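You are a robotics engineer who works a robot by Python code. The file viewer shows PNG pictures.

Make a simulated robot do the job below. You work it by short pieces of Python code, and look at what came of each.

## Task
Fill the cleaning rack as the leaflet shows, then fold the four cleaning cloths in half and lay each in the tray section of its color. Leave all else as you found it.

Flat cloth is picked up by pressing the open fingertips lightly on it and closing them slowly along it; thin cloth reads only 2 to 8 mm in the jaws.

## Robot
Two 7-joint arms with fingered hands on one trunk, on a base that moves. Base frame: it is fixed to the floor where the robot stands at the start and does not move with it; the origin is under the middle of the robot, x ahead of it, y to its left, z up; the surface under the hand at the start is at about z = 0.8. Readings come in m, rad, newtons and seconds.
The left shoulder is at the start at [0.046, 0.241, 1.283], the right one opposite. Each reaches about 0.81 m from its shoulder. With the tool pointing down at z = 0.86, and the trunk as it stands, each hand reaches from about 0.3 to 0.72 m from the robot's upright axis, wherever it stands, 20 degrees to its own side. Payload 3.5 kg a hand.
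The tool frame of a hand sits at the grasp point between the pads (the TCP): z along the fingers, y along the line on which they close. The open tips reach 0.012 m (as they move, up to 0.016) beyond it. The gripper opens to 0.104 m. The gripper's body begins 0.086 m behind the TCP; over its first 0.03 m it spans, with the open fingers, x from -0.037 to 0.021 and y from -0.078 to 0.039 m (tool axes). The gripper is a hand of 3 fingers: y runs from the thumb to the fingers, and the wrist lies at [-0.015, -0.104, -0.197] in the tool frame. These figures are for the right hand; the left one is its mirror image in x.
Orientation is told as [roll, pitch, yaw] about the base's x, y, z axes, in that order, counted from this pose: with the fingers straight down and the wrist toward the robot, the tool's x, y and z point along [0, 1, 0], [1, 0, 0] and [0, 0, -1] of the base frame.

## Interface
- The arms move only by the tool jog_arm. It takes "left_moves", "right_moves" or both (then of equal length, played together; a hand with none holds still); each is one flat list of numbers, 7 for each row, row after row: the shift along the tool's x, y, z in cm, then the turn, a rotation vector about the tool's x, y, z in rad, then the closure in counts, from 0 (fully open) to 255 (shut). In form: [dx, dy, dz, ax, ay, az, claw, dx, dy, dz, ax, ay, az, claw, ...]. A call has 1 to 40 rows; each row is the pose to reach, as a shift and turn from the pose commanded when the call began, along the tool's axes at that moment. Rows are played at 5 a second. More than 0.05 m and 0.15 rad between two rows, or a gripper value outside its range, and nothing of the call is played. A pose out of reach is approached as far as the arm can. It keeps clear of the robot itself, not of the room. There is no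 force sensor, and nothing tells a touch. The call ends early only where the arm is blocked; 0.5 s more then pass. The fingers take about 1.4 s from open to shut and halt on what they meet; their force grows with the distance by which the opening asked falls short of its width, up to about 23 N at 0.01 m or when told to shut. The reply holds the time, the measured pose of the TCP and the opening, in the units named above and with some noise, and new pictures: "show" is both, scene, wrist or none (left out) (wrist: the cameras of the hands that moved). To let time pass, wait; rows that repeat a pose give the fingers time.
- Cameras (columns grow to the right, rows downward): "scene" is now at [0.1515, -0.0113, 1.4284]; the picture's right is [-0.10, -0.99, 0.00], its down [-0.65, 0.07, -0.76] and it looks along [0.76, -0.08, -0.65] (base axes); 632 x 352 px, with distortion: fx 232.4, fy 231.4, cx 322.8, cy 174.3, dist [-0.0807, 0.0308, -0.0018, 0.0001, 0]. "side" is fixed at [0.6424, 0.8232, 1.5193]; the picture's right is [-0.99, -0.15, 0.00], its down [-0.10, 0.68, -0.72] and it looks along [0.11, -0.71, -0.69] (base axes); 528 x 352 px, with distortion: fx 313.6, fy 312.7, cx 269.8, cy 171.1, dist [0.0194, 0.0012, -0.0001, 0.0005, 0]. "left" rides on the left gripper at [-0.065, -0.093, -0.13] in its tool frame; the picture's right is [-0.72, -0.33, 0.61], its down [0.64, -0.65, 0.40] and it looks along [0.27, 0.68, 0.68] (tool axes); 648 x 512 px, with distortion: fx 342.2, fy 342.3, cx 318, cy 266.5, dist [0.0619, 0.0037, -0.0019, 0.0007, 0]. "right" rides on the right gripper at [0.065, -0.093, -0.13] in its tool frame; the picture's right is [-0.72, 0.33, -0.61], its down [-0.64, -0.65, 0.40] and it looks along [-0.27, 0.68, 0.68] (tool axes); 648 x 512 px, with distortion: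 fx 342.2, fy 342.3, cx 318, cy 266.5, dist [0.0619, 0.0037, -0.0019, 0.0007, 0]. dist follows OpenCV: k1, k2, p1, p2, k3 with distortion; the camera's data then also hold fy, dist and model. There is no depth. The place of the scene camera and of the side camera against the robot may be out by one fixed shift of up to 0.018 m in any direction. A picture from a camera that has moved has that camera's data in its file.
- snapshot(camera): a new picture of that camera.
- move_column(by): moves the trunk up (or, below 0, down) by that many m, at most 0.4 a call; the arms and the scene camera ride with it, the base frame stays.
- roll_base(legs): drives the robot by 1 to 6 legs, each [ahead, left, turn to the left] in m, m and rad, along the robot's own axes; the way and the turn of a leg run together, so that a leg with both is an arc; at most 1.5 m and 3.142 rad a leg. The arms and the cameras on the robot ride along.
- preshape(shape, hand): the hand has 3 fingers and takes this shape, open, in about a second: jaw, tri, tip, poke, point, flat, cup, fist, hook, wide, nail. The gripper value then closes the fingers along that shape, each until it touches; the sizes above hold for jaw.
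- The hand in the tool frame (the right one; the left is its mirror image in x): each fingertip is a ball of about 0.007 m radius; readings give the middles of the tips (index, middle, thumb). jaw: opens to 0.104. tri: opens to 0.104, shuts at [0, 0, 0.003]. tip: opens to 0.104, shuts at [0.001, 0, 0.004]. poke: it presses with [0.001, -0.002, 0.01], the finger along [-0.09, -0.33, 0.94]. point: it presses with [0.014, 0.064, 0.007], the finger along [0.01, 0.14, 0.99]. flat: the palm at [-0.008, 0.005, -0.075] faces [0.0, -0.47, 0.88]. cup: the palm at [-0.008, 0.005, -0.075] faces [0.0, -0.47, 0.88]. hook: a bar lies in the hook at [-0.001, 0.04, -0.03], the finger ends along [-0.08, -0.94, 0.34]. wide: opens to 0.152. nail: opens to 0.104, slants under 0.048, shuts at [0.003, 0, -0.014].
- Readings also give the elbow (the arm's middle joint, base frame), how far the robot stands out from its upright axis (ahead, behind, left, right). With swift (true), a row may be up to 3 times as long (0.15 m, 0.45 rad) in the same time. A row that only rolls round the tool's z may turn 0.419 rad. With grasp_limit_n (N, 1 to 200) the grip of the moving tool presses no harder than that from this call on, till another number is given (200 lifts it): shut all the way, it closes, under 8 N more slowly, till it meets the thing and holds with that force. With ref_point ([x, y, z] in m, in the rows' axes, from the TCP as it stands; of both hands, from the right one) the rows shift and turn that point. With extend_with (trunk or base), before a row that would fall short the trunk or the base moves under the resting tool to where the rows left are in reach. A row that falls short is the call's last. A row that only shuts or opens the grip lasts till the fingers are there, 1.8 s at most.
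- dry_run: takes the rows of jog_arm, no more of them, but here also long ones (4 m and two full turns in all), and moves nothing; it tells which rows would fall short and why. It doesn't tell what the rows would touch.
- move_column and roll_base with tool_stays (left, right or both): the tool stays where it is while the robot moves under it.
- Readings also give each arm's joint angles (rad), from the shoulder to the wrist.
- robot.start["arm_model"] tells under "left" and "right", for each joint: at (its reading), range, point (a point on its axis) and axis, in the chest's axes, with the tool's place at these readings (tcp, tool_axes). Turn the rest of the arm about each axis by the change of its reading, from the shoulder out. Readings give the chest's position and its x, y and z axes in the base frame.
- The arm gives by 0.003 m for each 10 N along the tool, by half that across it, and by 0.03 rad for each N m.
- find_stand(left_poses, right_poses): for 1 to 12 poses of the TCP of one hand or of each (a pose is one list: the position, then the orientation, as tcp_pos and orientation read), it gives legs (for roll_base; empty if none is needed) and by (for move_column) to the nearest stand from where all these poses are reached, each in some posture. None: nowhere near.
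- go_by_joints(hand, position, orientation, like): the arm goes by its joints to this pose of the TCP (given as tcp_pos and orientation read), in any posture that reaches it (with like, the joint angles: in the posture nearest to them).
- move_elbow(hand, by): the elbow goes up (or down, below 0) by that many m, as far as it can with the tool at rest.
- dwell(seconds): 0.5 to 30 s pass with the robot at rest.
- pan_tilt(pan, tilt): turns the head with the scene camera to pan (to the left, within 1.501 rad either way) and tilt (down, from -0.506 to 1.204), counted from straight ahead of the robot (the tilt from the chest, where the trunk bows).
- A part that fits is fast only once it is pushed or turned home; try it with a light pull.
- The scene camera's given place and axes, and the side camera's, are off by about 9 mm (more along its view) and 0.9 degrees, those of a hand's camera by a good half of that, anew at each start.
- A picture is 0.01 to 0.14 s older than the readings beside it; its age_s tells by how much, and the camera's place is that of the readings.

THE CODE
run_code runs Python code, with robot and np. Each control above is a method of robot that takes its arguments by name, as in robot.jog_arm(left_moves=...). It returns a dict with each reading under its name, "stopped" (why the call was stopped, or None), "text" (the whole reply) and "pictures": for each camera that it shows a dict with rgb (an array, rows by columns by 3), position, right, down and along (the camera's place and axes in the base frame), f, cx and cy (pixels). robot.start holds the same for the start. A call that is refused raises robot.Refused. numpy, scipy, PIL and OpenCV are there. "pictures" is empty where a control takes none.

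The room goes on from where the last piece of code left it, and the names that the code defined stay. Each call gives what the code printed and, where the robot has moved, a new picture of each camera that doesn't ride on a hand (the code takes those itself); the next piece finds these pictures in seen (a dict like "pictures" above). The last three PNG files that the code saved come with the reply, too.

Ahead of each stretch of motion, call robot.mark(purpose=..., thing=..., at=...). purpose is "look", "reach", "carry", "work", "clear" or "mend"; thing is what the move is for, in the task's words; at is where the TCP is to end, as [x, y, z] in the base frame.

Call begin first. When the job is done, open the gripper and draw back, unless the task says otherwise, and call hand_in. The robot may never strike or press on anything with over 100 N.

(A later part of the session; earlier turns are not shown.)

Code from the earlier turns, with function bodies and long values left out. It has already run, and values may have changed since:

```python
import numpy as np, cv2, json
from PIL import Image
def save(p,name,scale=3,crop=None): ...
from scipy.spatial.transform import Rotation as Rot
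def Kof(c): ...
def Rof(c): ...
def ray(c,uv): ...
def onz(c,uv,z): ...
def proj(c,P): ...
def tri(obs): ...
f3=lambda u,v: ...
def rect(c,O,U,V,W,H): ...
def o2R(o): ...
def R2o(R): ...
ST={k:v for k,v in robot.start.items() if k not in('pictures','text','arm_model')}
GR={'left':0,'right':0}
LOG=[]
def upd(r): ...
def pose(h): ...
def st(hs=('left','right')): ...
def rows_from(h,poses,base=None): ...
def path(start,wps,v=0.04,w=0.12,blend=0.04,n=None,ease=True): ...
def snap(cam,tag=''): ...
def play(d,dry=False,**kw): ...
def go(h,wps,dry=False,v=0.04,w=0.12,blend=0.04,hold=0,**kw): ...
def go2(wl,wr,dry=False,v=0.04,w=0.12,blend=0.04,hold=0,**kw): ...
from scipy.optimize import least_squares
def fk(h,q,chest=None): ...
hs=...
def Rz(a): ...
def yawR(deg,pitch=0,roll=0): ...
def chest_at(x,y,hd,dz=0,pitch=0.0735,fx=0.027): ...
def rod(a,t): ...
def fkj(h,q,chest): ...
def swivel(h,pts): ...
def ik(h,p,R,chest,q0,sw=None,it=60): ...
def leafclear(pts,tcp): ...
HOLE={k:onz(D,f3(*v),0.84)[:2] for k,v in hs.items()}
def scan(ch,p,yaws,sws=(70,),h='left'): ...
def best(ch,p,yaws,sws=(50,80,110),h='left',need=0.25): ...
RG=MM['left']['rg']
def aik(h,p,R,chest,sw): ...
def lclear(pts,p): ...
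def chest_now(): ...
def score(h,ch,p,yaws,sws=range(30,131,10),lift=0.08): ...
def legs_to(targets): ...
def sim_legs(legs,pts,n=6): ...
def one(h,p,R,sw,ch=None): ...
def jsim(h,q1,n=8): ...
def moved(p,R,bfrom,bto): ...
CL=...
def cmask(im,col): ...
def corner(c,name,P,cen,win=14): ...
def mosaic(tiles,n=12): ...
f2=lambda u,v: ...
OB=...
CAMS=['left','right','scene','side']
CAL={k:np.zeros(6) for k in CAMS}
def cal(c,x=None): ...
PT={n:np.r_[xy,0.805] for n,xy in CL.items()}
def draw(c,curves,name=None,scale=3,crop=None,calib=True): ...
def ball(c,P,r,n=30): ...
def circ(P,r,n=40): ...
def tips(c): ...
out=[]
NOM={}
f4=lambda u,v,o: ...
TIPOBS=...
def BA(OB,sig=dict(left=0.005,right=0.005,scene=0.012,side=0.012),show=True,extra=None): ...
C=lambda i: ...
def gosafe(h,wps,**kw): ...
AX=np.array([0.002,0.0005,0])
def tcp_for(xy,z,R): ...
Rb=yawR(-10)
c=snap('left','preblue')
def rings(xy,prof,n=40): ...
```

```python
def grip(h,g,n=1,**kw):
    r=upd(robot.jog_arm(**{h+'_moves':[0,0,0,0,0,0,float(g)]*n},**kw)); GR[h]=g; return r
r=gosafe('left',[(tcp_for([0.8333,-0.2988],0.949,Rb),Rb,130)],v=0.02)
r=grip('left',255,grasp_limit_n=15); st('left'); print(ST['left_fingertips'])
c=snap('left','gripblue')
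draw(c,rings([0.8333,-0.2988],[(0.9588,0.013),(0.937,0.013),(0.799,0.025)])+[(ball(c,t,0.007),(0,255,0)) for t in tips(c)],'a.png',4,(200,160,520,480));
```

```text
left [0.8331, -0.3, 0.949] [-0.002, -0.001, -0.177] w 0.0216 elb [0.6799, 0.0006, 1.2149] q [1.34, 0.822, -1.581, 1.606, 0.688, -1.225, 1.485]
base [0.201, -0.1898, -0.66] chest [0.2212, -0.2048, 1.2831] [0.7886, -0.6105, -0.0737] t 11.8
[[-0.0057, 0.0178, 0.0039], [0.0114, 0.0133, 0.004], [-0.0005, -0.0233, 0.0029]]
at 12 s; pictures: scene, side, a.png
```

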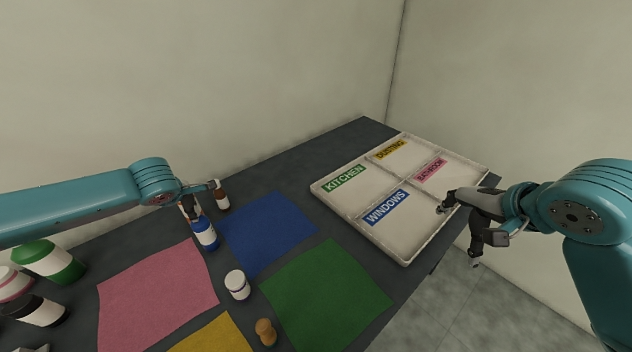

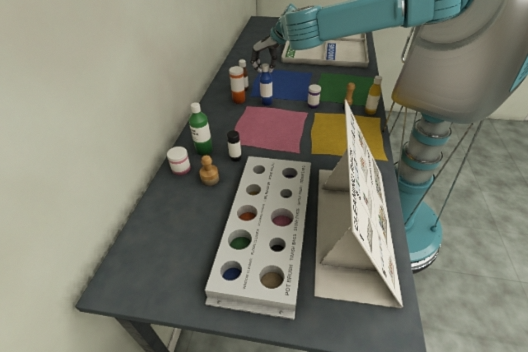

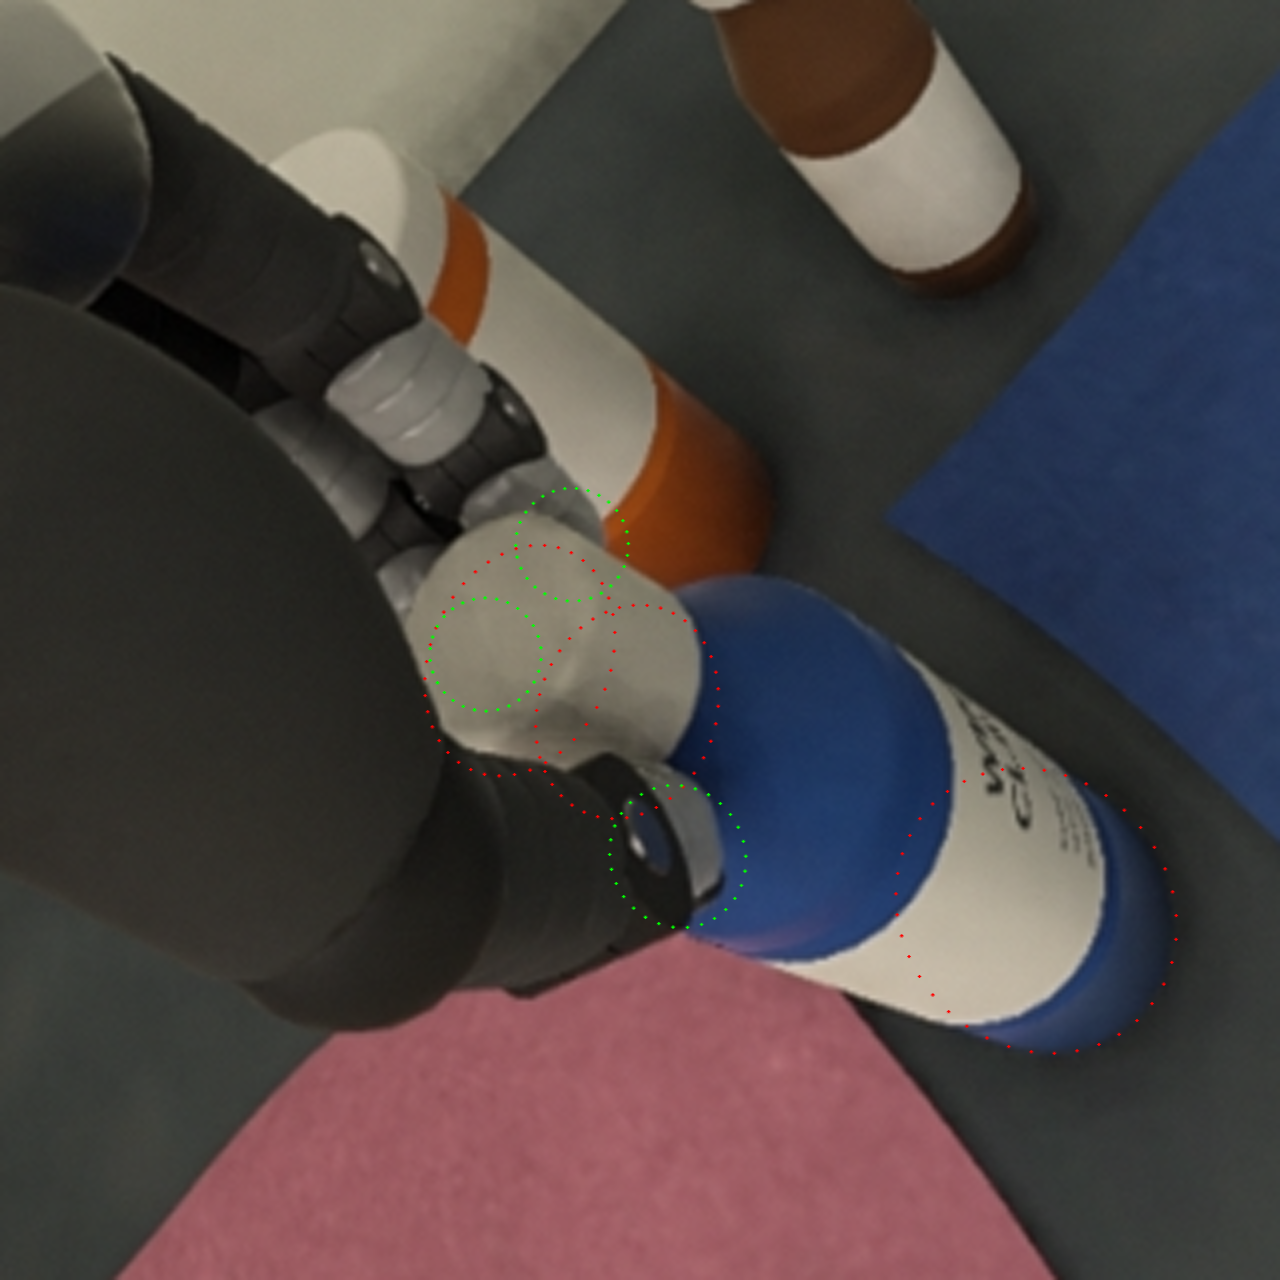

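```python
def simpath(h,ps,q0=None,ch=None,every=3,show=True,ret=False):
    q=np.array(q0 if q0 is not None else ST[h+'_joint angles'],float); ch=ch or chest_now(); worst=[9,9]
    p0,R0_,_,_=fkj(h,q,ch)
    for i,(p,R,g) in enumerate(ps):
        for t in(0.25,0.5,0.75,1):
            q,e,pts=ik(h,p0+t*(p-p0),R0_@Rot.from_rotvec(t*Rot.from_matrix(R0_.T@R).as_rotvec()).as_matrix(),ch,q,it=15)
        p0,R0_=p,R
        G=pts[4]+0.3*(pts[4]-pts[5])*0.15
        c=lclear((pts[1][None],pts[3][None],G[None],pts[5][None]),p[None])[0]; m=np.minimum(q-RG[:,0],RG[:,1]-q).min()
        worst=[min(worst[0],c),min(worst[1],m)]
        if show and(i%every==0 or i==len(ps)-1): print(p.round(2),'sw %.0f'%swivel(h,pts),'elb',pts[3].round(2),'c %.3f m %.2f e %.3f'%(c,m,e),q.round(2))
    if show: print('worst',worst)
    if ret: return q,worst
s10=LOG[10]['st']
simpath('left',path((*LOG[10]['tcp'],0),[(LOG[14]['tcp'][0],),(pose('left')[0],)]),q0=s10['left_joint angles'])
print(ST['left_joint angles'],swivel('left',fk('left',ST['left_joint angles'])[2]))
for k,v in hs.items(): HOLE[k]=onz(C(3),f3(*v),0.835)[:2]
print(HOLE)
print('from left cam',tri([(C(9),f2(288,818)),(C(3),f3(*hs['blue']))]),tri([(C(9),f2(406,866)),(C(3),f3(*hs['pink']))]),tri([(C(5),f2(406,925)),(C(3),f3(*hs['purple']))]))
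p=pose('left')[0]
for yw in (20,45):
  print(yw); simpath('left',path((*pose('left'),255),[(p+[0,0,0.07],),([0.77,0,1.04],yawR(yw/2)),([0.78,0.44,1.03],yawR(yw)),([0.785,0.48,1.0],),([0.785,0.48,0.95],)]))
```

```text
[ 0.77 -0.3   1.05] sw 88 elb [0.68 0.01 1.25] c 0.197 m 0.47 e 0.000 [ 1.5   0.87 -1.52  1.93  0.83 -1.54  1.55]
[ 0.83 -0.3   0.96] sw 91 elb [ 0.68 -0.    1.22] c 0.178 m 0.75 e 0.000 [ 1.37  0.82 -1.58  1.62  0.72 -1.25  1.47]
[ 0.83 -0.3   0.95] sw 92 elb [ 0.68 -0.    1.21] c 0.175 m 0.78 e 0.000 [ 1.35  0.82 -1.59  1.6   0.7  -1.23  1.48]
worst [np.float64(0.17470303444842344), np.float64(0.4684114238460406)]
[1.34, 0.822, -1.581, 1.606, 0.688, -1.225, 1.485] 91.44323231936004
{'blue': array([0.7948, 0.4857]), 'green': array([0.7929, 0.4   ]), 'orange': array([0.7922, 0.3141]), 'yellow': array([0.7899, 0.227 ]), 'brown': array([0.7889, 0.1419]), 'pot': array([0.6988, 0.4886]), 'black': array([0.6978, 0.4012]), 'pink': array([0.6955, 0.3152]), 'brush': array([0.695 , 0.2294]), 'purple': array([0.6933, 0.1419])}
from left cam (array([0.7948, 0.4865, 0.837 ]), [np.float64(0.0004706612775187454), np.float64(0.0004706612775189667)]) (array([0.6952, 0.3169, 0.8371]), [np.float64(0.0001748691672840111), np.float64(0.0001748691672842001)]) (array([0.693 , 0.1444, 0.8373]), [np.float64(0.0001575881654620001), np.float64(0.00015758816546215034)])
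20
[ 0.83 -0.3   0.97] sw 91 elb [0.68 0.   1.22] c 0.178 m 0.74 e 0.000 [ 1.37  0.83 -1.57  1.64  0.72 -1.26  1.47]
[ 0.82 -0.22  1.02] sw 91 elb [0.67 0.08 1.25] c 0.185 m 0.57 e 0.000 [ 1.45  1.1  -1.53  1.95  0.79 -1.41  1.51]
[ 0.79 -0.1   1.03] sw 94 elb [0.61 0.17 1.27] c 0.194 m 0.31 e 0.000 [ 1.42  1.47 -1.53  2.2   0.79 -1.4   1.56]
[0.77 0.01 1.04] sw 99 elb [0.52 0.24 1.3 ] c 0.179 m 0.20 e 0.000 [ 1.41  1.85 -1.56  2.31  0.82 -1.25  1.48]
[0.77 0.13 1.04] sw 105 elb [0.44 0.27 1.32] c 0.172 m 0.35 e 0.000 [ 1.38  2.14 -1.61  2.16  0.91 -0.94  1.2 ]
[0.78 0.25 1.03] sw 111 elb [0.41 0.27 1.33] c 0.174 m 0.31 e 0.000 [ 1.33  2.25 -1.66  1.86  1.18 -0.68  0.82]
[0.78 0.37 1.03] sw 110 elb [0.42 0.27 1.31] c 0.175 m 0.35 e 0.000 [ 1.42  2.22 -1.74  1.42  1.62 -0.61  0.22]
[0.78 0.47 0.99] sw 99 elb [0.49 0.26 1.24] c 0.141 m 0.55 e 0.000 [ 1.91  1.99 -2.01  0.62  1.96 -0.77 -0.49]
[0.78 0.48 0.95] sw -20 elb [0.54 0.22 1.21] c 0.109 m 0.16 e 0.002 [ 2.51  1.88 -2.4   0.2   1.97 -0.83 -0.79]
worst [np.float64(0.10928643146488562), np.float64(0.1622782458000926)]
45
[ 0.83 -0.3   0.97] sw 91 elb [0.68 0.   1.22] c 0.178 m 0.74 e 0.000 [ 1.37  0.83 -1.57  1.64  0.72 -1.26  1.47]
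[ 0.82 -0.22  1.02] sw 90 elb [0.67 0.07 1.25] c 0.184 m 0.55 e 0.000 [ 1.45  1.08 -1.52  1.94  0.79 -1.45  1.56]
[ 0.79 -0.1   1.03] sw 93 elb [0.62 0.16 1.27] c 0.193 m 0.32 e 0.000 [ 1.42  1.42 -1.52  2.19  0.8  -1.51  1.69]
[0.77 0.01 1.04] sw 98 elb [0.54 0.23 1.29] c 0.185 m 0.21 e 0.000 [ 1.41  1.77 -1.54  2.3   0.82 -1.44  1.71]
[0.77 0.13 1.04] sw 103 elb [0.47 0.26 1.31] c 0.176 m 0.32 e 0.000 [ 1.39  2.06 -1.59  2.19  0.85 -1.19  1.52]
[0.78 0.25 1.03] sw 107 elb [0.43 0.27 1.32] c 0.180 m 0.36 e 0.000 [ 1.38  2.2  -1.65  1.93  0.96 -0.96  1.3 ]
[0.78 0.37 1.03] sw 110 elb [0.43 0.27 1.32] c 0.184 m 0.37 e 0.000 [ 1.39  2.19 -1.71  1.53  1.18 -0.79  0.99]
[0.78 0.47 0.99] sw 113 elb [0.48 0.26 1.27] c 0.157 m 0.56 e 0.000 [ 1.62  2.01 -1.97  0.91  1.55 -0.64  0.49]
[0.78 0.48 0.95] sw 116 elb [0.5  0.25 1.25] c 0.126 m 0.29 e 0.000 [ 1.85  1.94 -2.27  0.75  1.66 -0.56  0.38]
worst [np.float64(0.1262851049793885), np.float64(0.20841303165881486)]
at 12 s; pictures: none, as the robot has not moved
```

```python
p=pose('left')[0]; Rh=yawR(50)
robot.mark(purpose='carry',thing='blue window cleaner bottle',at=[0.795,0.486,0.955])
r=gosafe('left',[(p+[0,0,0.075],),([0.785,0,1.04],yawR(20)),([0.785,0.20,1.035],yawR(36))],v=0.04); st('left')
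c=snap('left','carryblue'); snap('side','carryblue'); save(c,'a.png',2)
```

```text
left [0.7839, 0.1996, 1.035] [-0.001, 0.0, 0.626] w 0.0 elb [0.4486, 0.2682, 1.3124] q [1.396, 2.119, -1.627, 2.019, 0.899, -1.103, 1.443]
base [0.201, -0.1898, -0.66] chest [0.2214, -0.2049, 1.2837] [0.7886, -0.6105, -0.0736] t 15.6
at 16 s; pictures: scene, side, a.png
```

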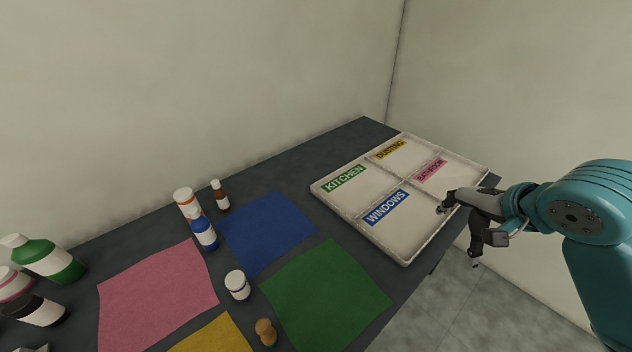

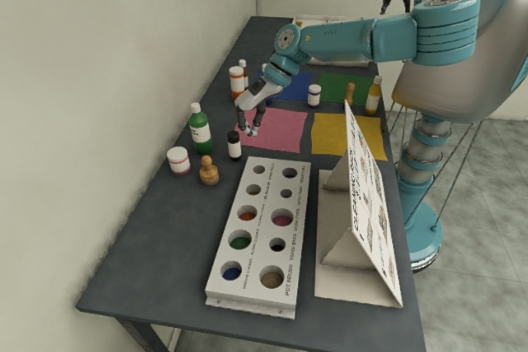

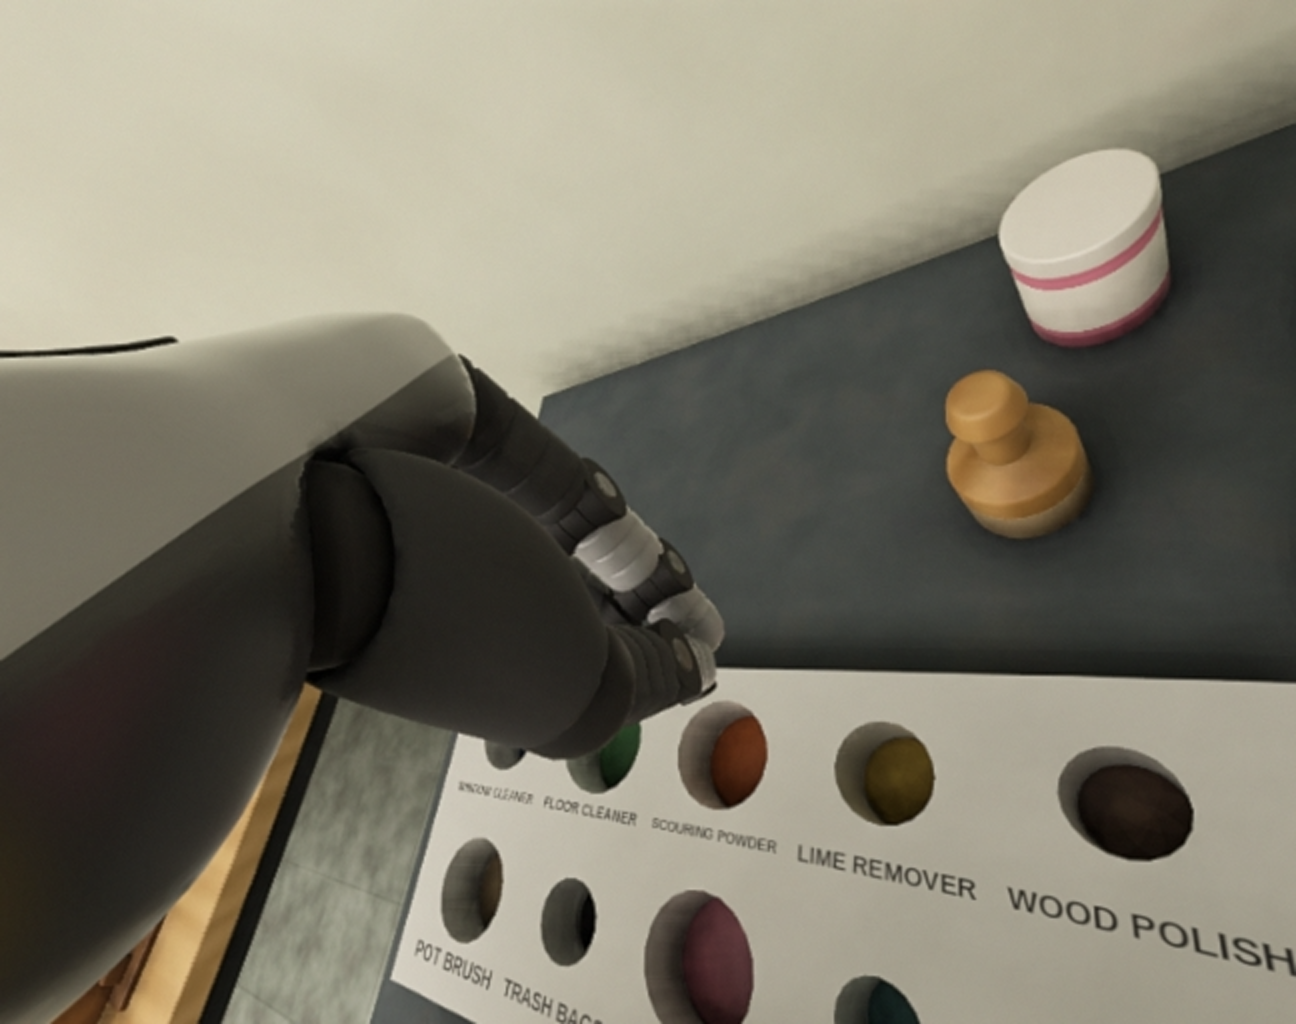

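```python
cs=snap('scene','afterslip'); cd=LOG[-2]
A=np.hstack([LOG[12]['rgb'][175:265,160:250],cs['rgb'][175:265,160:250]])
save(A,'a.png',9)
print(ST['left_fingertips'])
ic=[i for i,c in enumerate(LOG) if c['tag']=='carryblue' and c['cam']=='left'][0]; print(ic)
draw(LOG[ic],[circ([*HOLE[k],0.837],0.026) for k in HOLE]+[(ball(LOG[ic],t,0.007),(0,255,0)) for t in tips(LOG[ic])],'b.png',3,(180,240,648,512));
```

```text
[[-0.0057, 0.0051, 0.0037], [0.0111, 0.0016, 0.003], [0.0004, -0.0034, 0.0014]]
16
at 16 s; pictures: a.png, b.png
```

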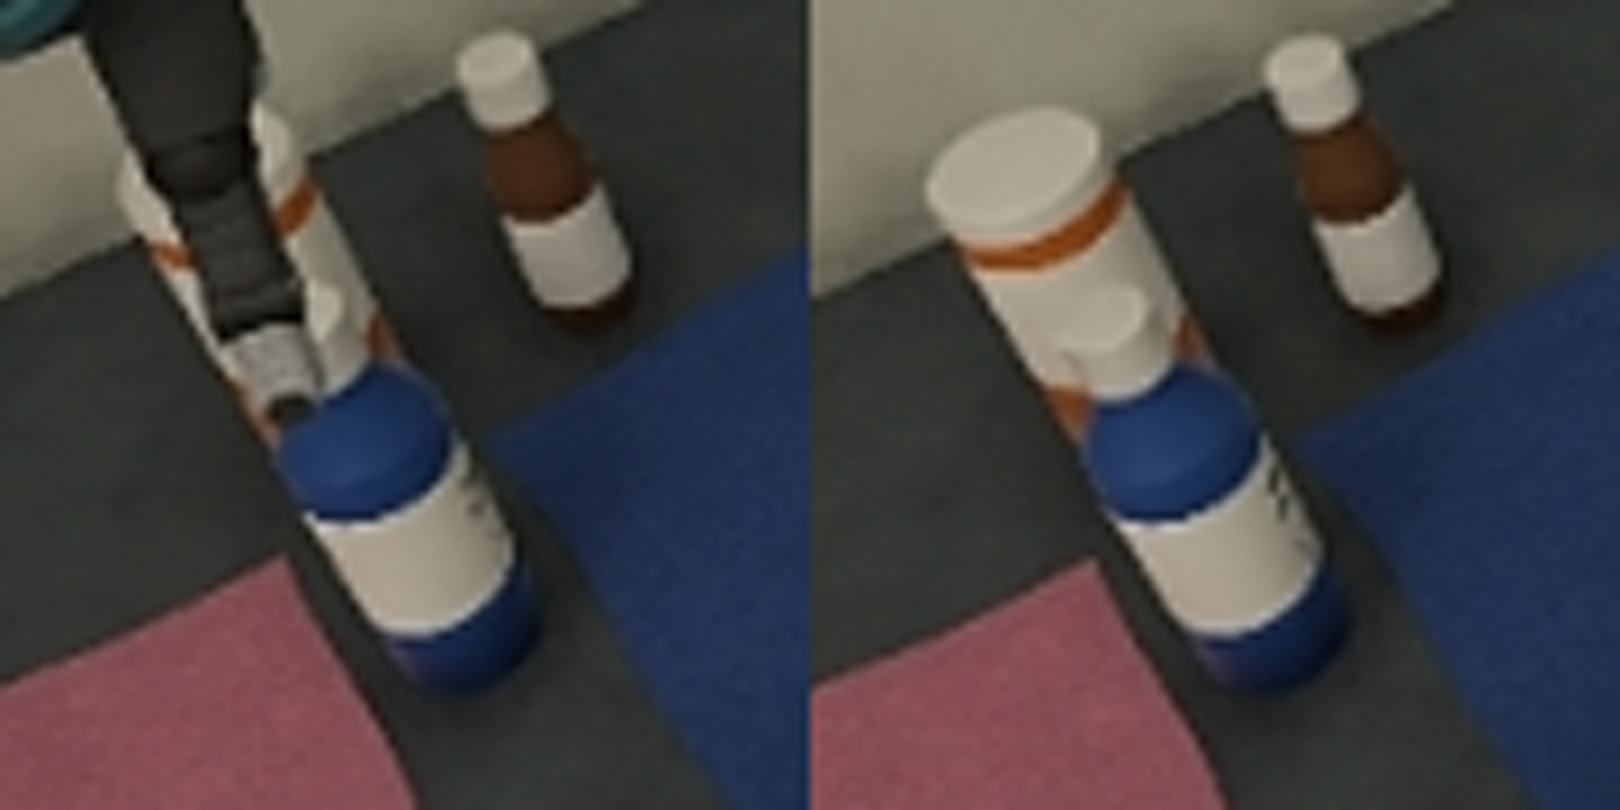

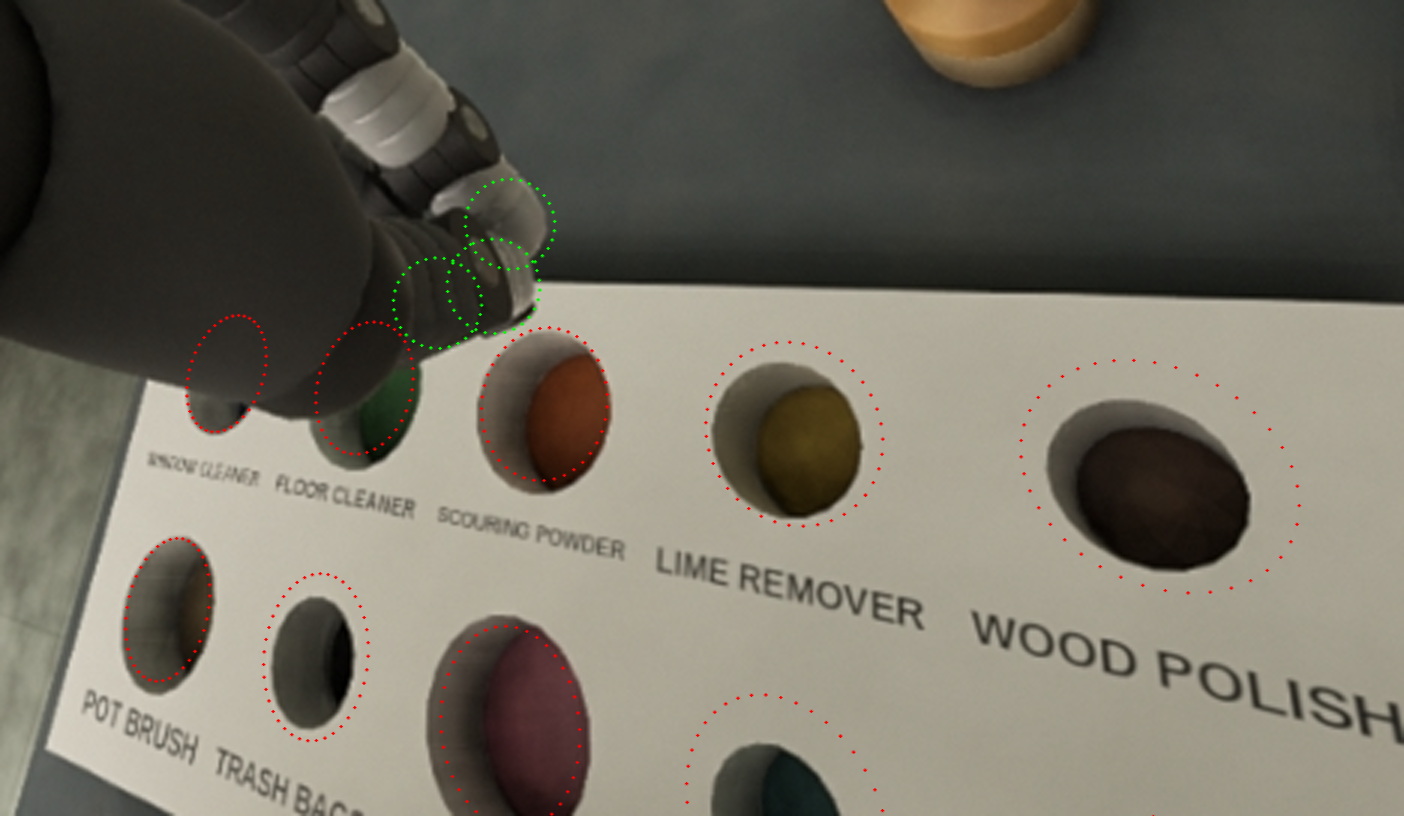

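```python
from scipy.ndimage import map_coordinates,gaussian_filter1d
def onz_n(c,uv,z):
    n=cv2.undistortPointsIter(np.array(uv,float)[:,None],Kof(c),np.array(c['dist'],float),None,None,(3,30,1e-9))[:,0]
    d=np.c_[n,np.ones(len(n))]@Rof(c); p=np.array(c['position']); return p+d*((z-p[2])/d[:,2])[:,None]
def fit_hole(c,xy,r,z,fixr=False,span=0.007,n=72):
    cc=cal(c); g=c['rgb'].astype(float).mean(2); H,W=g.shape; xy=np.array(xy[:2],float)
    for it in range(3):
        t=np.linspace(0,2*np.pi,n,endpoint=False); s=np.linspace(-span,span,57); E=[]
        for a in t:
            u=np.array([np.cos(a),np.sin(a)]); P=np.c_[xy+np.outer(r+s,u),np.full(len(s),z)]; uv=proj(cc,P)
            if uv.min()<1 or uv[:,0].max()>W-2 or uv[:,1].max()>H-2: continue
            v=map_coordinates(g,[uv[:,1],uv[:,0]],order=1); out=v[-4:].mean()
            if out<120: continue
            d=gaussian_filter1d(v,1.5,order=1); pk=[i for i in range(2,len(s)-2) if d[i]>=d[i-1] and d[i]>d[i+1] and d[i]>max(0.3*d.max(),0.6)]
            if not pk: continue
            i=pk[-1]; o=0.5*(d[i-1]-d[i+1])/(d[i-1]-2*d[i]+d[i+1]); E.append(xy+(r+s[i]+o*(s[1]-s[0]))*u)
        if len(E)<15: return None
        E=np.array(E)
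        f=lambda x:(np.linalg.norm(E-x[:2],axis=1)-(r if fixr else x[2]))
        so=least_squares(f,np.r_[xy,r],loss='cauchy',f_scale=0.0003); xy=so.x[:2]
        if not fixr: r=so.x[2]
        span=max(0.003 if c['cam'] in('left','right') else 0.005,span*0.6)
    e=np.abs(f(so.x)); return xy,r,int((e<0.0006).sum()),float(np.median(e))
HR=dict(blue=.026,green=.029,orange=.028,yellow=.023,brown=.02,pot=.029,black=.021,pink=.032,brush=.019,purple=.026)
HOB=[]
for i in(16,9,5,3):
    for k in HOLE:
        uv=proj(C(i),[*HOLE[k],0.837])[0]
        if not(0<uv[0]<648 and 0<uv[1]<512): continue
        o=fit_hole(LOG[i],HOLE[k],HR[k],0.837)
        if o is None: continue
        print(i,k,o[0],round(o[1],4),o[2],round(o[3],5))
        if o[2]>=50 or(i==3 and o[2]>35): HOB.append((i,'h_'+k,proj(C(i),[*o[0],0.837])[0])); PT['h_'+k]=np.r_[HOLE[k],0.837]
cnt={n:sum(o[1]==n for o in HOB) for n in {o[1] for o in HOB}}
ZC=BA(OB+HOB); print({k:v for k,v in PT.items() if k[0]=='h'})
```

```text
16 blue [0.7927 0.4857] 0.0251 25 0.00017
16 green [0.7915 0.4001] 0.0305 33 0.00018
16 orange [0.7892 0.3142] 0.0275 71 0.00014
16 yellow [0.7876 0.2288] 0.022 72 9e-05
16 brown [0.786  0.1433] 0.019 72 9e-05
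16 pot [0.697  0.4878] 0.0286 58 0.00026
16 black [0.6954 0.4019] 0.0205 69 0.00016
16 pink [0.6937 0.3161] 0.0307 50 0.00018
16 brush [0.6922 0.2306] 0.0176 31 7e-05
9 blue [0.796  0.4873] 0.0253 32 0.00068
9 green [0.7942 0.4016] 0.0301 35 0.00061
9 orange [0.7943 0.3136] 0.0303 14 0.00029
9 pot [0.7002 0.4896] 0.0287 41 0.00053
9 black [0.6984 0.4038] 0.0206 38 0.00054
9 pink [0.6967 0.3177] 0.0306 53 0.00031
9 brush [0.6951 0.2318] 0.0176 34 0.00033
5 orange [0.7942 0.3138] 0.0275 23 0.00064
5 yellow [0.792 0.228] 0.0221 45 0.00043
5 brown [0.79   0.1425] 0.019 49 0.00037
5 purple [0.6944 0.1445] 0.0235 60 0.0002
3 blue [0.7951 0.4867] 0.0247 53 0.00029
3 green [0.7934 0.4007] 0.0299 58 0.00036
3 orange [0.7917 0.3154] 0.0271 55 0.00031
3 yellow [0.7903 0.2294] 0.0216 56 0.00028
3 brown [0.7887 0.1435] 0.0186 43 0.00046
3 pot [0.6996 0.4882] 0.0283 58 0.00028
3 black [0.6977 0.4027] 0.0202 55 0.00034
3 pink [0.6962 0.3166] 0.0302 54 0.0003
3 brush [0.6948 0.2313] 0.0171 51 0.00029
3 purple [0.6933 0.1457] 0.0231 44 0.00044
left [-0.007   0.0027  0.0106 -0.0107 -0.0013  0.0002] +- [0.0011 0.0011 0.0016 0.003  0.003  0.0018]
right [ 0.0004  0.0027  0.0015 -0.0049 -0.0008 -0.0034] +- [0.0012 0.0011 0.0016 0.003  0.0034 0.0025]
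scene [-0.004   0.0147  0.0137  0.0084 -0.0214 -0.0109] +- [0.0026 0.0036 0.0018 0.0048 0.003  0.0024]
side [-0.002   0.008   0.0066 -0.0091 -0.0049  0.0072] +- [0.0051 0.0056 0.0055 0.0048 0.0051 0.0051]
z 0.798986902106847 0.0017159575508606105
left [ 0.6  1.5  1.1  0.7 -3.7 -0.3]
right [ 2.4 -0.2 -1.2 -0.6  0.1 -1.1]
0 left [1.2 0.5 0.7]
1 right [0.1 0.3 0.2 0.6 1.2 0.5 0.1 0.1 0.4]
2 scene [0.8 1.  0.3 0.4 0.6 0.2 0.2 0.4 0.5 0.2 0.2 0.2]
3 side [0.5 0.8 0.4 0.4 0.3 0.7 0.6 1.6 1.  0.3 0.  0.  0.2 0.2 0.2 0.  0.1 0.
 0.  0.4]
4 left [0.3 0.2 0. ]
5 left [0.5 0.3 0.3 0.3 0.4 0.6 0.1]
6 right [0.4 1.4 0.3]
7 scene [0.  0.2 0.3 0.2 0.2 0.4 0.1 0.6 0.1 0.9]
9 left [0.1 0.1 0.5 0.4 0.7]
10 left [0.7 0.1]
11 right [0.3]
12 scene [0.2 0.4 0.7 0.5 0.3 0.6 0.2 0.4 1. ]
16 left [0.1 0.1 0.  0.  0.  0.3]
{'h_orange': array([0.7889, 0.3127, 0.8387]), 'h_yellow': array([0.7873, 0.2276, 0.8387]), 'h_brown': array([0.7859, 0.1425, 0.8387]), 'h_pot': array([0.6969, 0.485 , 0.8387]), 'h_black': array([0.6954, 0.3997, 0.8387]), 'h_pink': array([0.6939, 0.3143, 0.8388]), 'h_purple': array([0.6919, 0.1429, 0.8387]), 'h_blue': array([0.7921, 0.4835, 0.8387]), 'h_green': array([0.7905, 0.398 , 0.8387]), 'h_brush': array([0.6928, 0.2296, 0.8387])}
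at 16 s; pictures: none, as the robot has not moved
```

```python
for i,c in enumerate(LOG):
    if c['cam']=='left':
        p,R=c['tcp']; s=c['st']; ch=(np.array(s['chest position']),Rot.from_matrix(np.array(s['chest axes']).T).as_matrix())
        pf,Rf,_,_=fkj('left',np.array(s['left_joint angles']),ch)
        print(i,c['tag'],(R.T@(c['position']-p))*1000,Rot.from_matrix((Rof(c)@R).T@Rof(NOM['left'])).as_rotvec()*1000,'fk',(R.T@(pf-p))*1000)
def sil(c,xy,z0,z1,r,n=12):
    cc=cal(c); d=np.array(xy)-cc['position'][:2]; L=np.linalg.norm(d); d/=L; nn=np.array([-d[1],d[0]]); a=r/L
    return [np.array([[*(xy+r*(s*nn*np.sqrt(1-a*a)-d*a)),z] for z in np.linspace(z0,z1,n)]) for s in(1,-1)]
xy=np.array([0.8333,-0.2988]); ims=[]
for i in(9,5,10,14):
    c=LOG[i]; uv=proj(C(i),[*xy,0.88])[0].astype(int); x0=int(np.clip(uv[0]-80,0,648-160)); y0=int(np.clip(uv[1]-80,0,512-160))
    ims.append(draw(c,rings(xy,[(0.9588,0.013),(0.937,0.013),(0.799,0.024)])+sil(c,xy,0.80,0.91,0.024),scale=5,crop=(x0,y0,x0+160,y0+160)))
Image.fromarray(mosaic(ims,2)).save('a.png')
```

```text
0 start [ -61.9056  -94.462  -128.1   ] [-0.8814  0.7988 -0.522 ] fk [ 0.4061 -0.4715 -0.0739]
4 leaf [ -63.9673  -93.3638 -130.2723] [1.0234 0.9745 2.0326] fk [-0.0697  0.1268 -1.14  ]
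5 leg1 [ -63.9036  -95.0723 -128.069 ] [-0.9532  0.835   0.9221] fk [-0.4516 -0.8073 -1.3463]
9 ready [ -65.3236  -92.552  -128.9461] [ 1.3178 -0.659  -2.0772] fk [-0.8731  1.0356  0.2516]
10 standA [ -63.1265  -92.7973 -128.7834] [-0.5066 -1.9492 -0.3555] fk [1.3546 0.9069 0.4263]
14 preblue [ -64.6763  -93.085  -128.4641] [-0.693   2.4707  0.4765] fk [0.2251 0.6191 0.665 ]
15 gripblue [ -63.7505  -92.4371 -129.7653] [-1.1445  2.9463 -0.9537] fk [1.3713 0.5875 0.6316]
16 carryblue [ -64.3592  -92.5901 -128.9357] [ 1.0733  1.7878 -1.748 ] fk [1.2125 0.205  0.8574]
at 16 s; pictures: a.png
```

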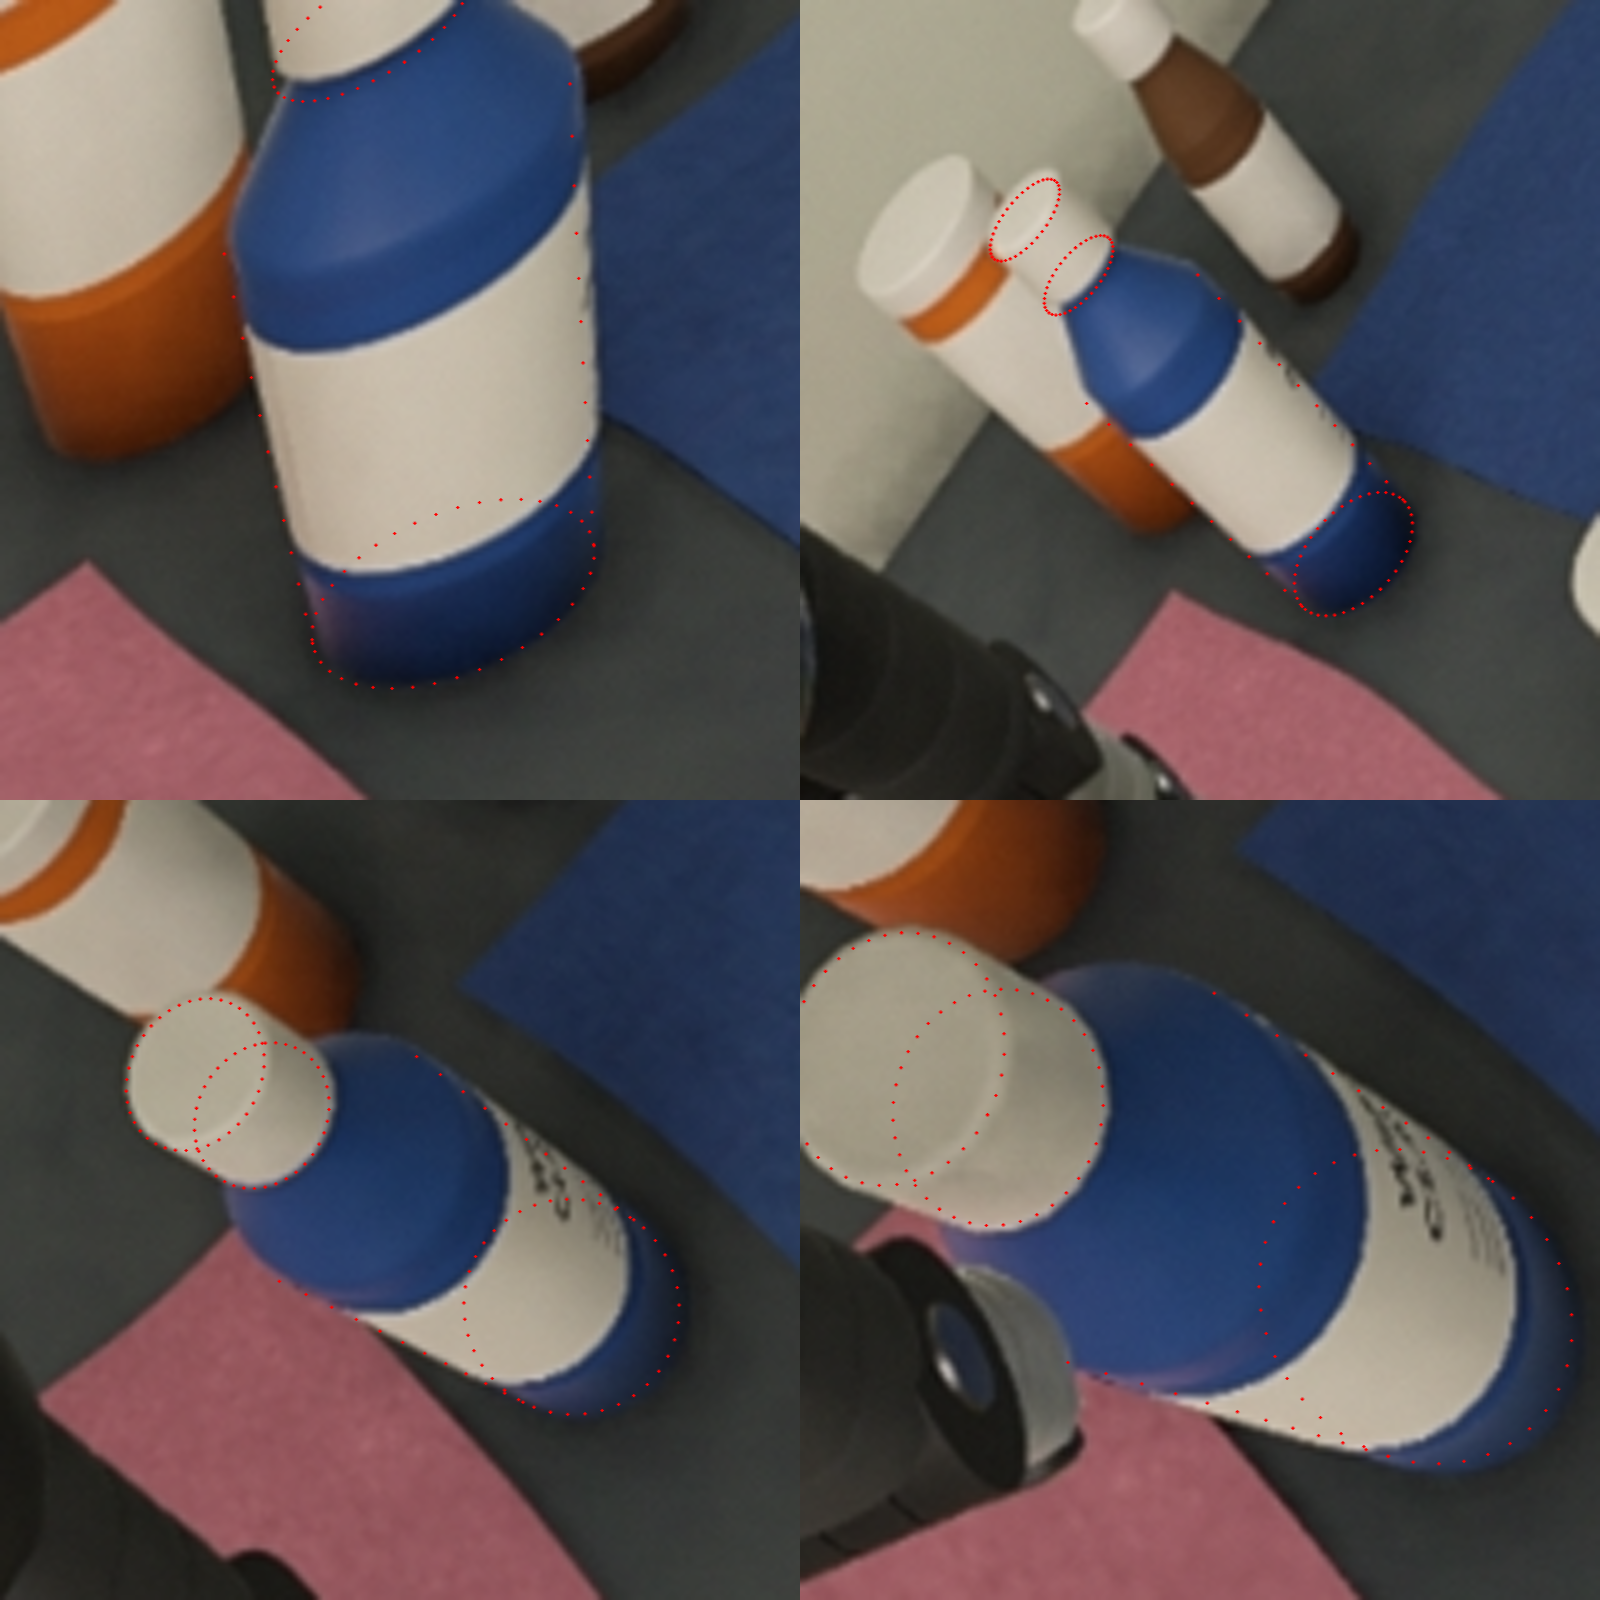

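```python
bxy=np.array([0.8312,-0.2996])
robot.mark(purpose='mend',thing='blue window cleaner bottle',at=[0.831,-0.301,0.954])
t=tcp_for(bxy,0.954,Rb)
r=gosafe('left',[([0.785,0,1.04],yawR(20),80),(t+[0,0,0.08],Rb,100),(t+[0,0,0.02],Rb,130)]); st('left')
c1=snap('left','preblue2')
r=gosafe('left',[(t,Rb,150)],v=0.015)
c2=snap('left','atblue2'); snap('side','atblue2'); st('left')
ims=[draw(c,rings(bxy,[(0.961,0.0133),(0.9395,0.0133),(0.80,0.0243)])+[(ball(c,t_,0.007),(0,255,0)) for t_ in tips(c)],None,3,(220,200,520,480)) for c in(c1,c2)]
Image.fromarray(np.hstack(ims)).save('a.png')
save(LOG[-1],'b.png',10,(230,20,320,110))
```

```text
left [0.8328, -0.3011, 0.9736] [0.01, 0.001, -0.164] w 0.0503 elb [0.6799, -0.0036, 1.2252] q [1.375, 0.824, -1.555, 1.632, 0.723, -1.292, 1.466]
base [0.201, -0.1898, -0.66] chest [0.2211, -0.2048, 1.2838] [0.7886, -0.6106, -0.0733] t 19.0
left [0.8309, -0.3027, 0.9546] [-0.003, 0.0, -0.181] w 0.042 elb [0.6764, -0.0019, 1.2144] q [1.333, 0.82, -1.56, 1.618, 0.688, -1.239, 1.478]
base [0.201, -0.1898, -0.66] chest [0.2212, -0.2047, 1.2838] [0.7886, -0.6105, -0.0734] t 20.1
at 20 s; pictures: scene, side, a.png, b.png
```

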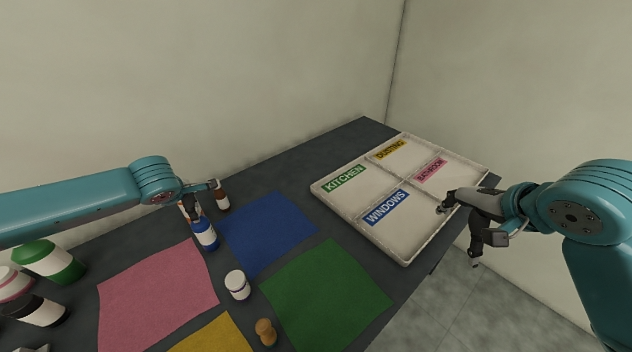

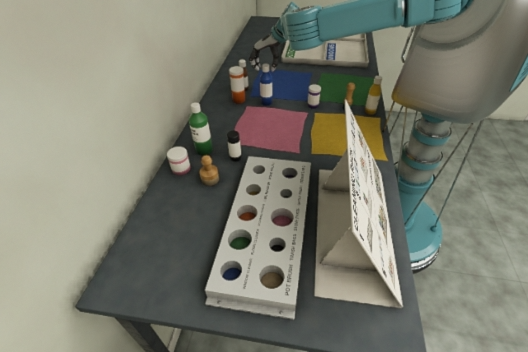

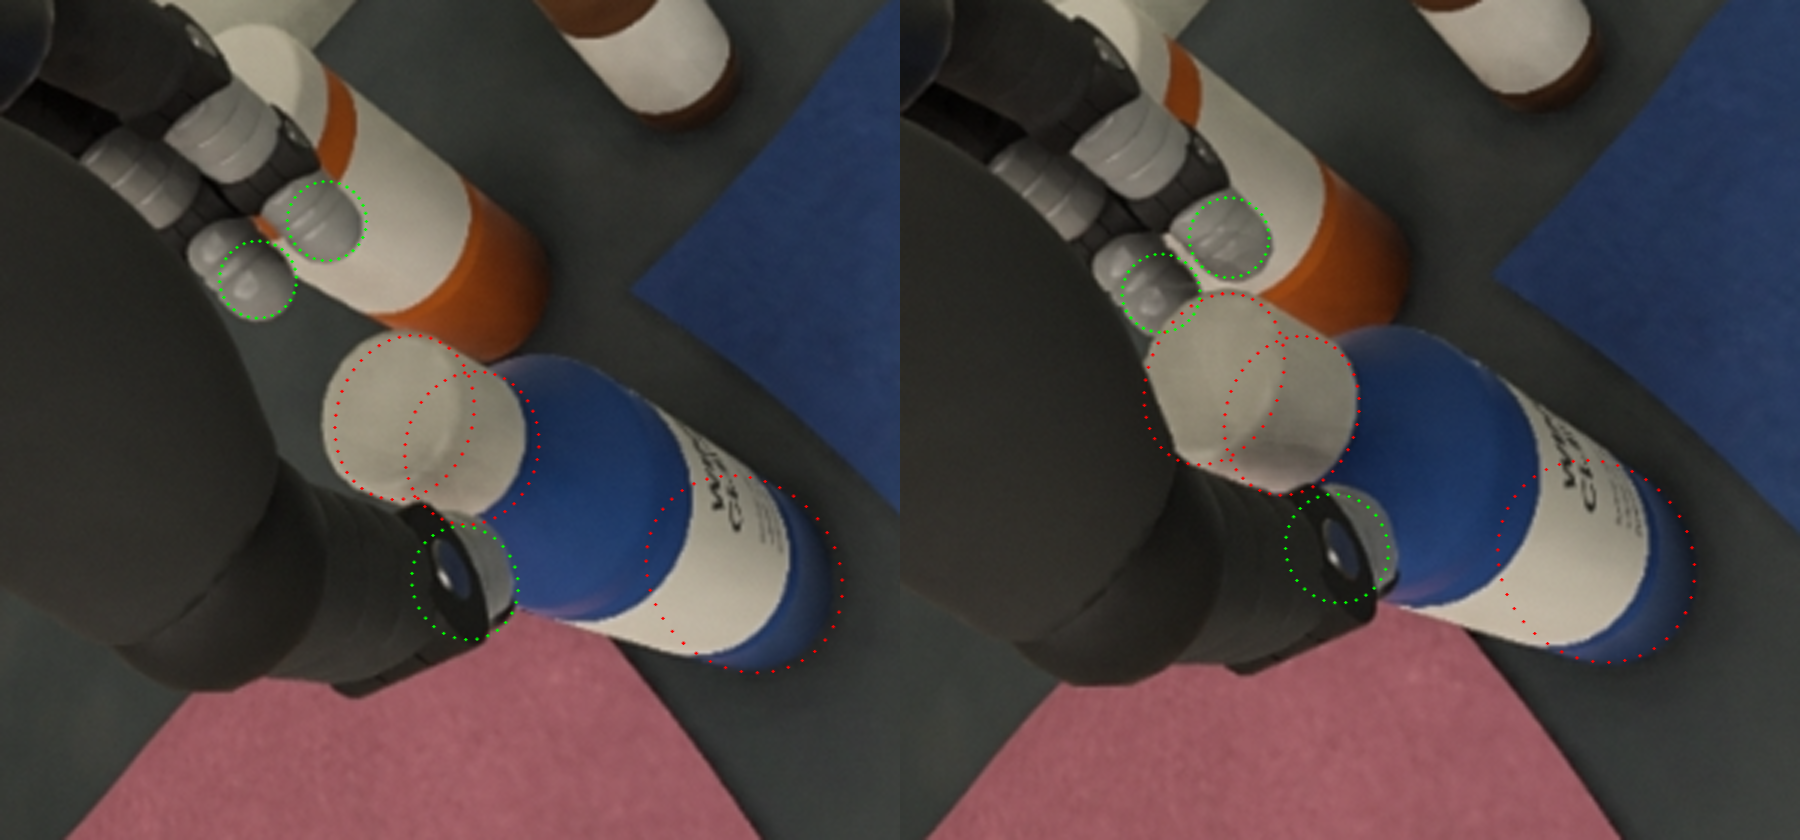

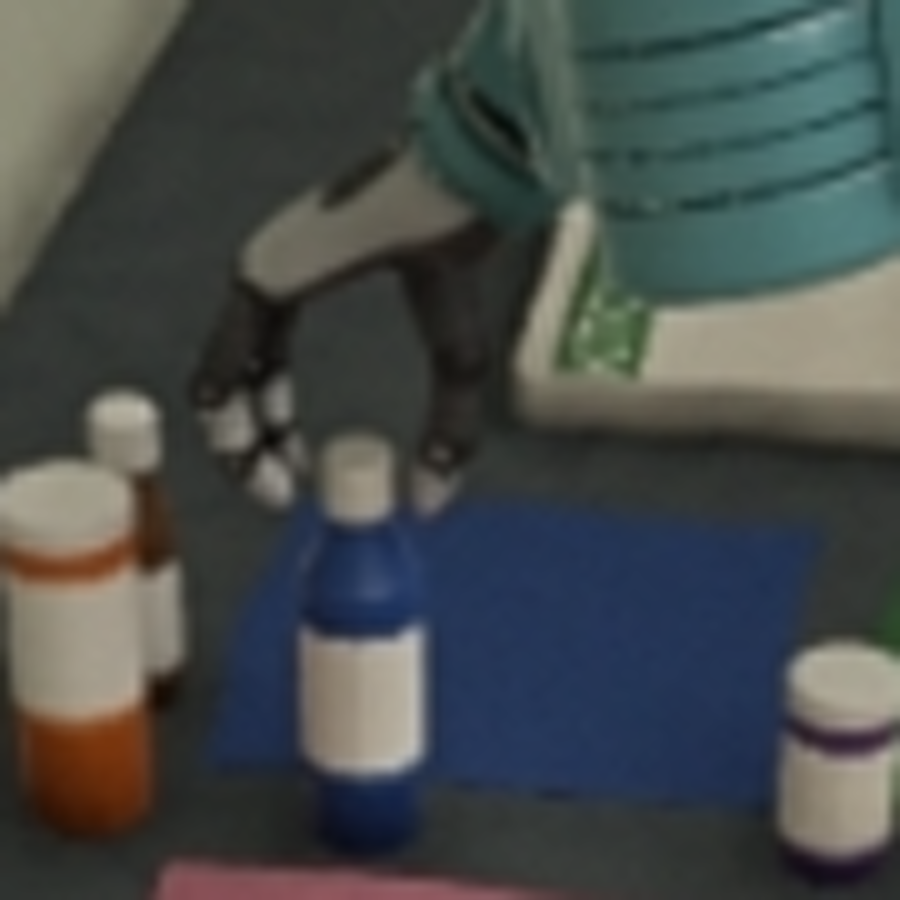

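```python
r=grip('left',255,grasp_limit_n=200); print(ST['left_grip_width'],ST['left_fingertips'],ST['time_s'])
c1=snap('left','gripblue2')
robot.mark(purpose='carry',thing='blue window cleaner bottle',at=[0.792,0.484,0.96])
r=upd(robot.jog_arm(left_moves=[0,0,-0.15,0,0,0,255, 0,0,-0.5,0,0,0,255, 0,0,-1.0,0,0,0,255])); print(ST['left_grip_width'],ST['left_fingertips']); st('left')
c2=snap('left','liftblue2')
ims=[draw(c,rings(bxy,[(0.961+d,0.0133),(0.9395+d,0.0133),(0.80+d,0.0243)])+[(ball(c,t_,0.007),(0,255,0)) for t_ in tips(c)],None,3,(220,200,520,480)) for c,d in((c1,0),(c2,0.01))]
Image.fromarray(np.hstack(ims)).save('a.png')
```

```text
0.0188 [[-0.0055, 0.0137, 0.0041], [0.0117, 0.0138, 0.0032], [0.0003, -0.0203, 0.0034]] 21.7
0.0154 [[-0.0049, 0.0141, 0.005], [0.0121, 0.0135, 0.0036], [0.0002, -0.019, 0.0029]]
left [0.8318, -0.3005, 0.9639] [-0.003, 0.0, -0.181] w 0.0154 elb [0.6805, 0.0003, 1.2183] q [1.347, 0.831, -1.548, 1.632, 0.702, -1.257, 1.466]
base [0.201, -0.1898, -0.66] chest [0.2214, -0.2048, 1.2838] [0.7886, -0.6105, -0.0736] t 22.8
at 23 s; pictures: scene, side, a.png
```

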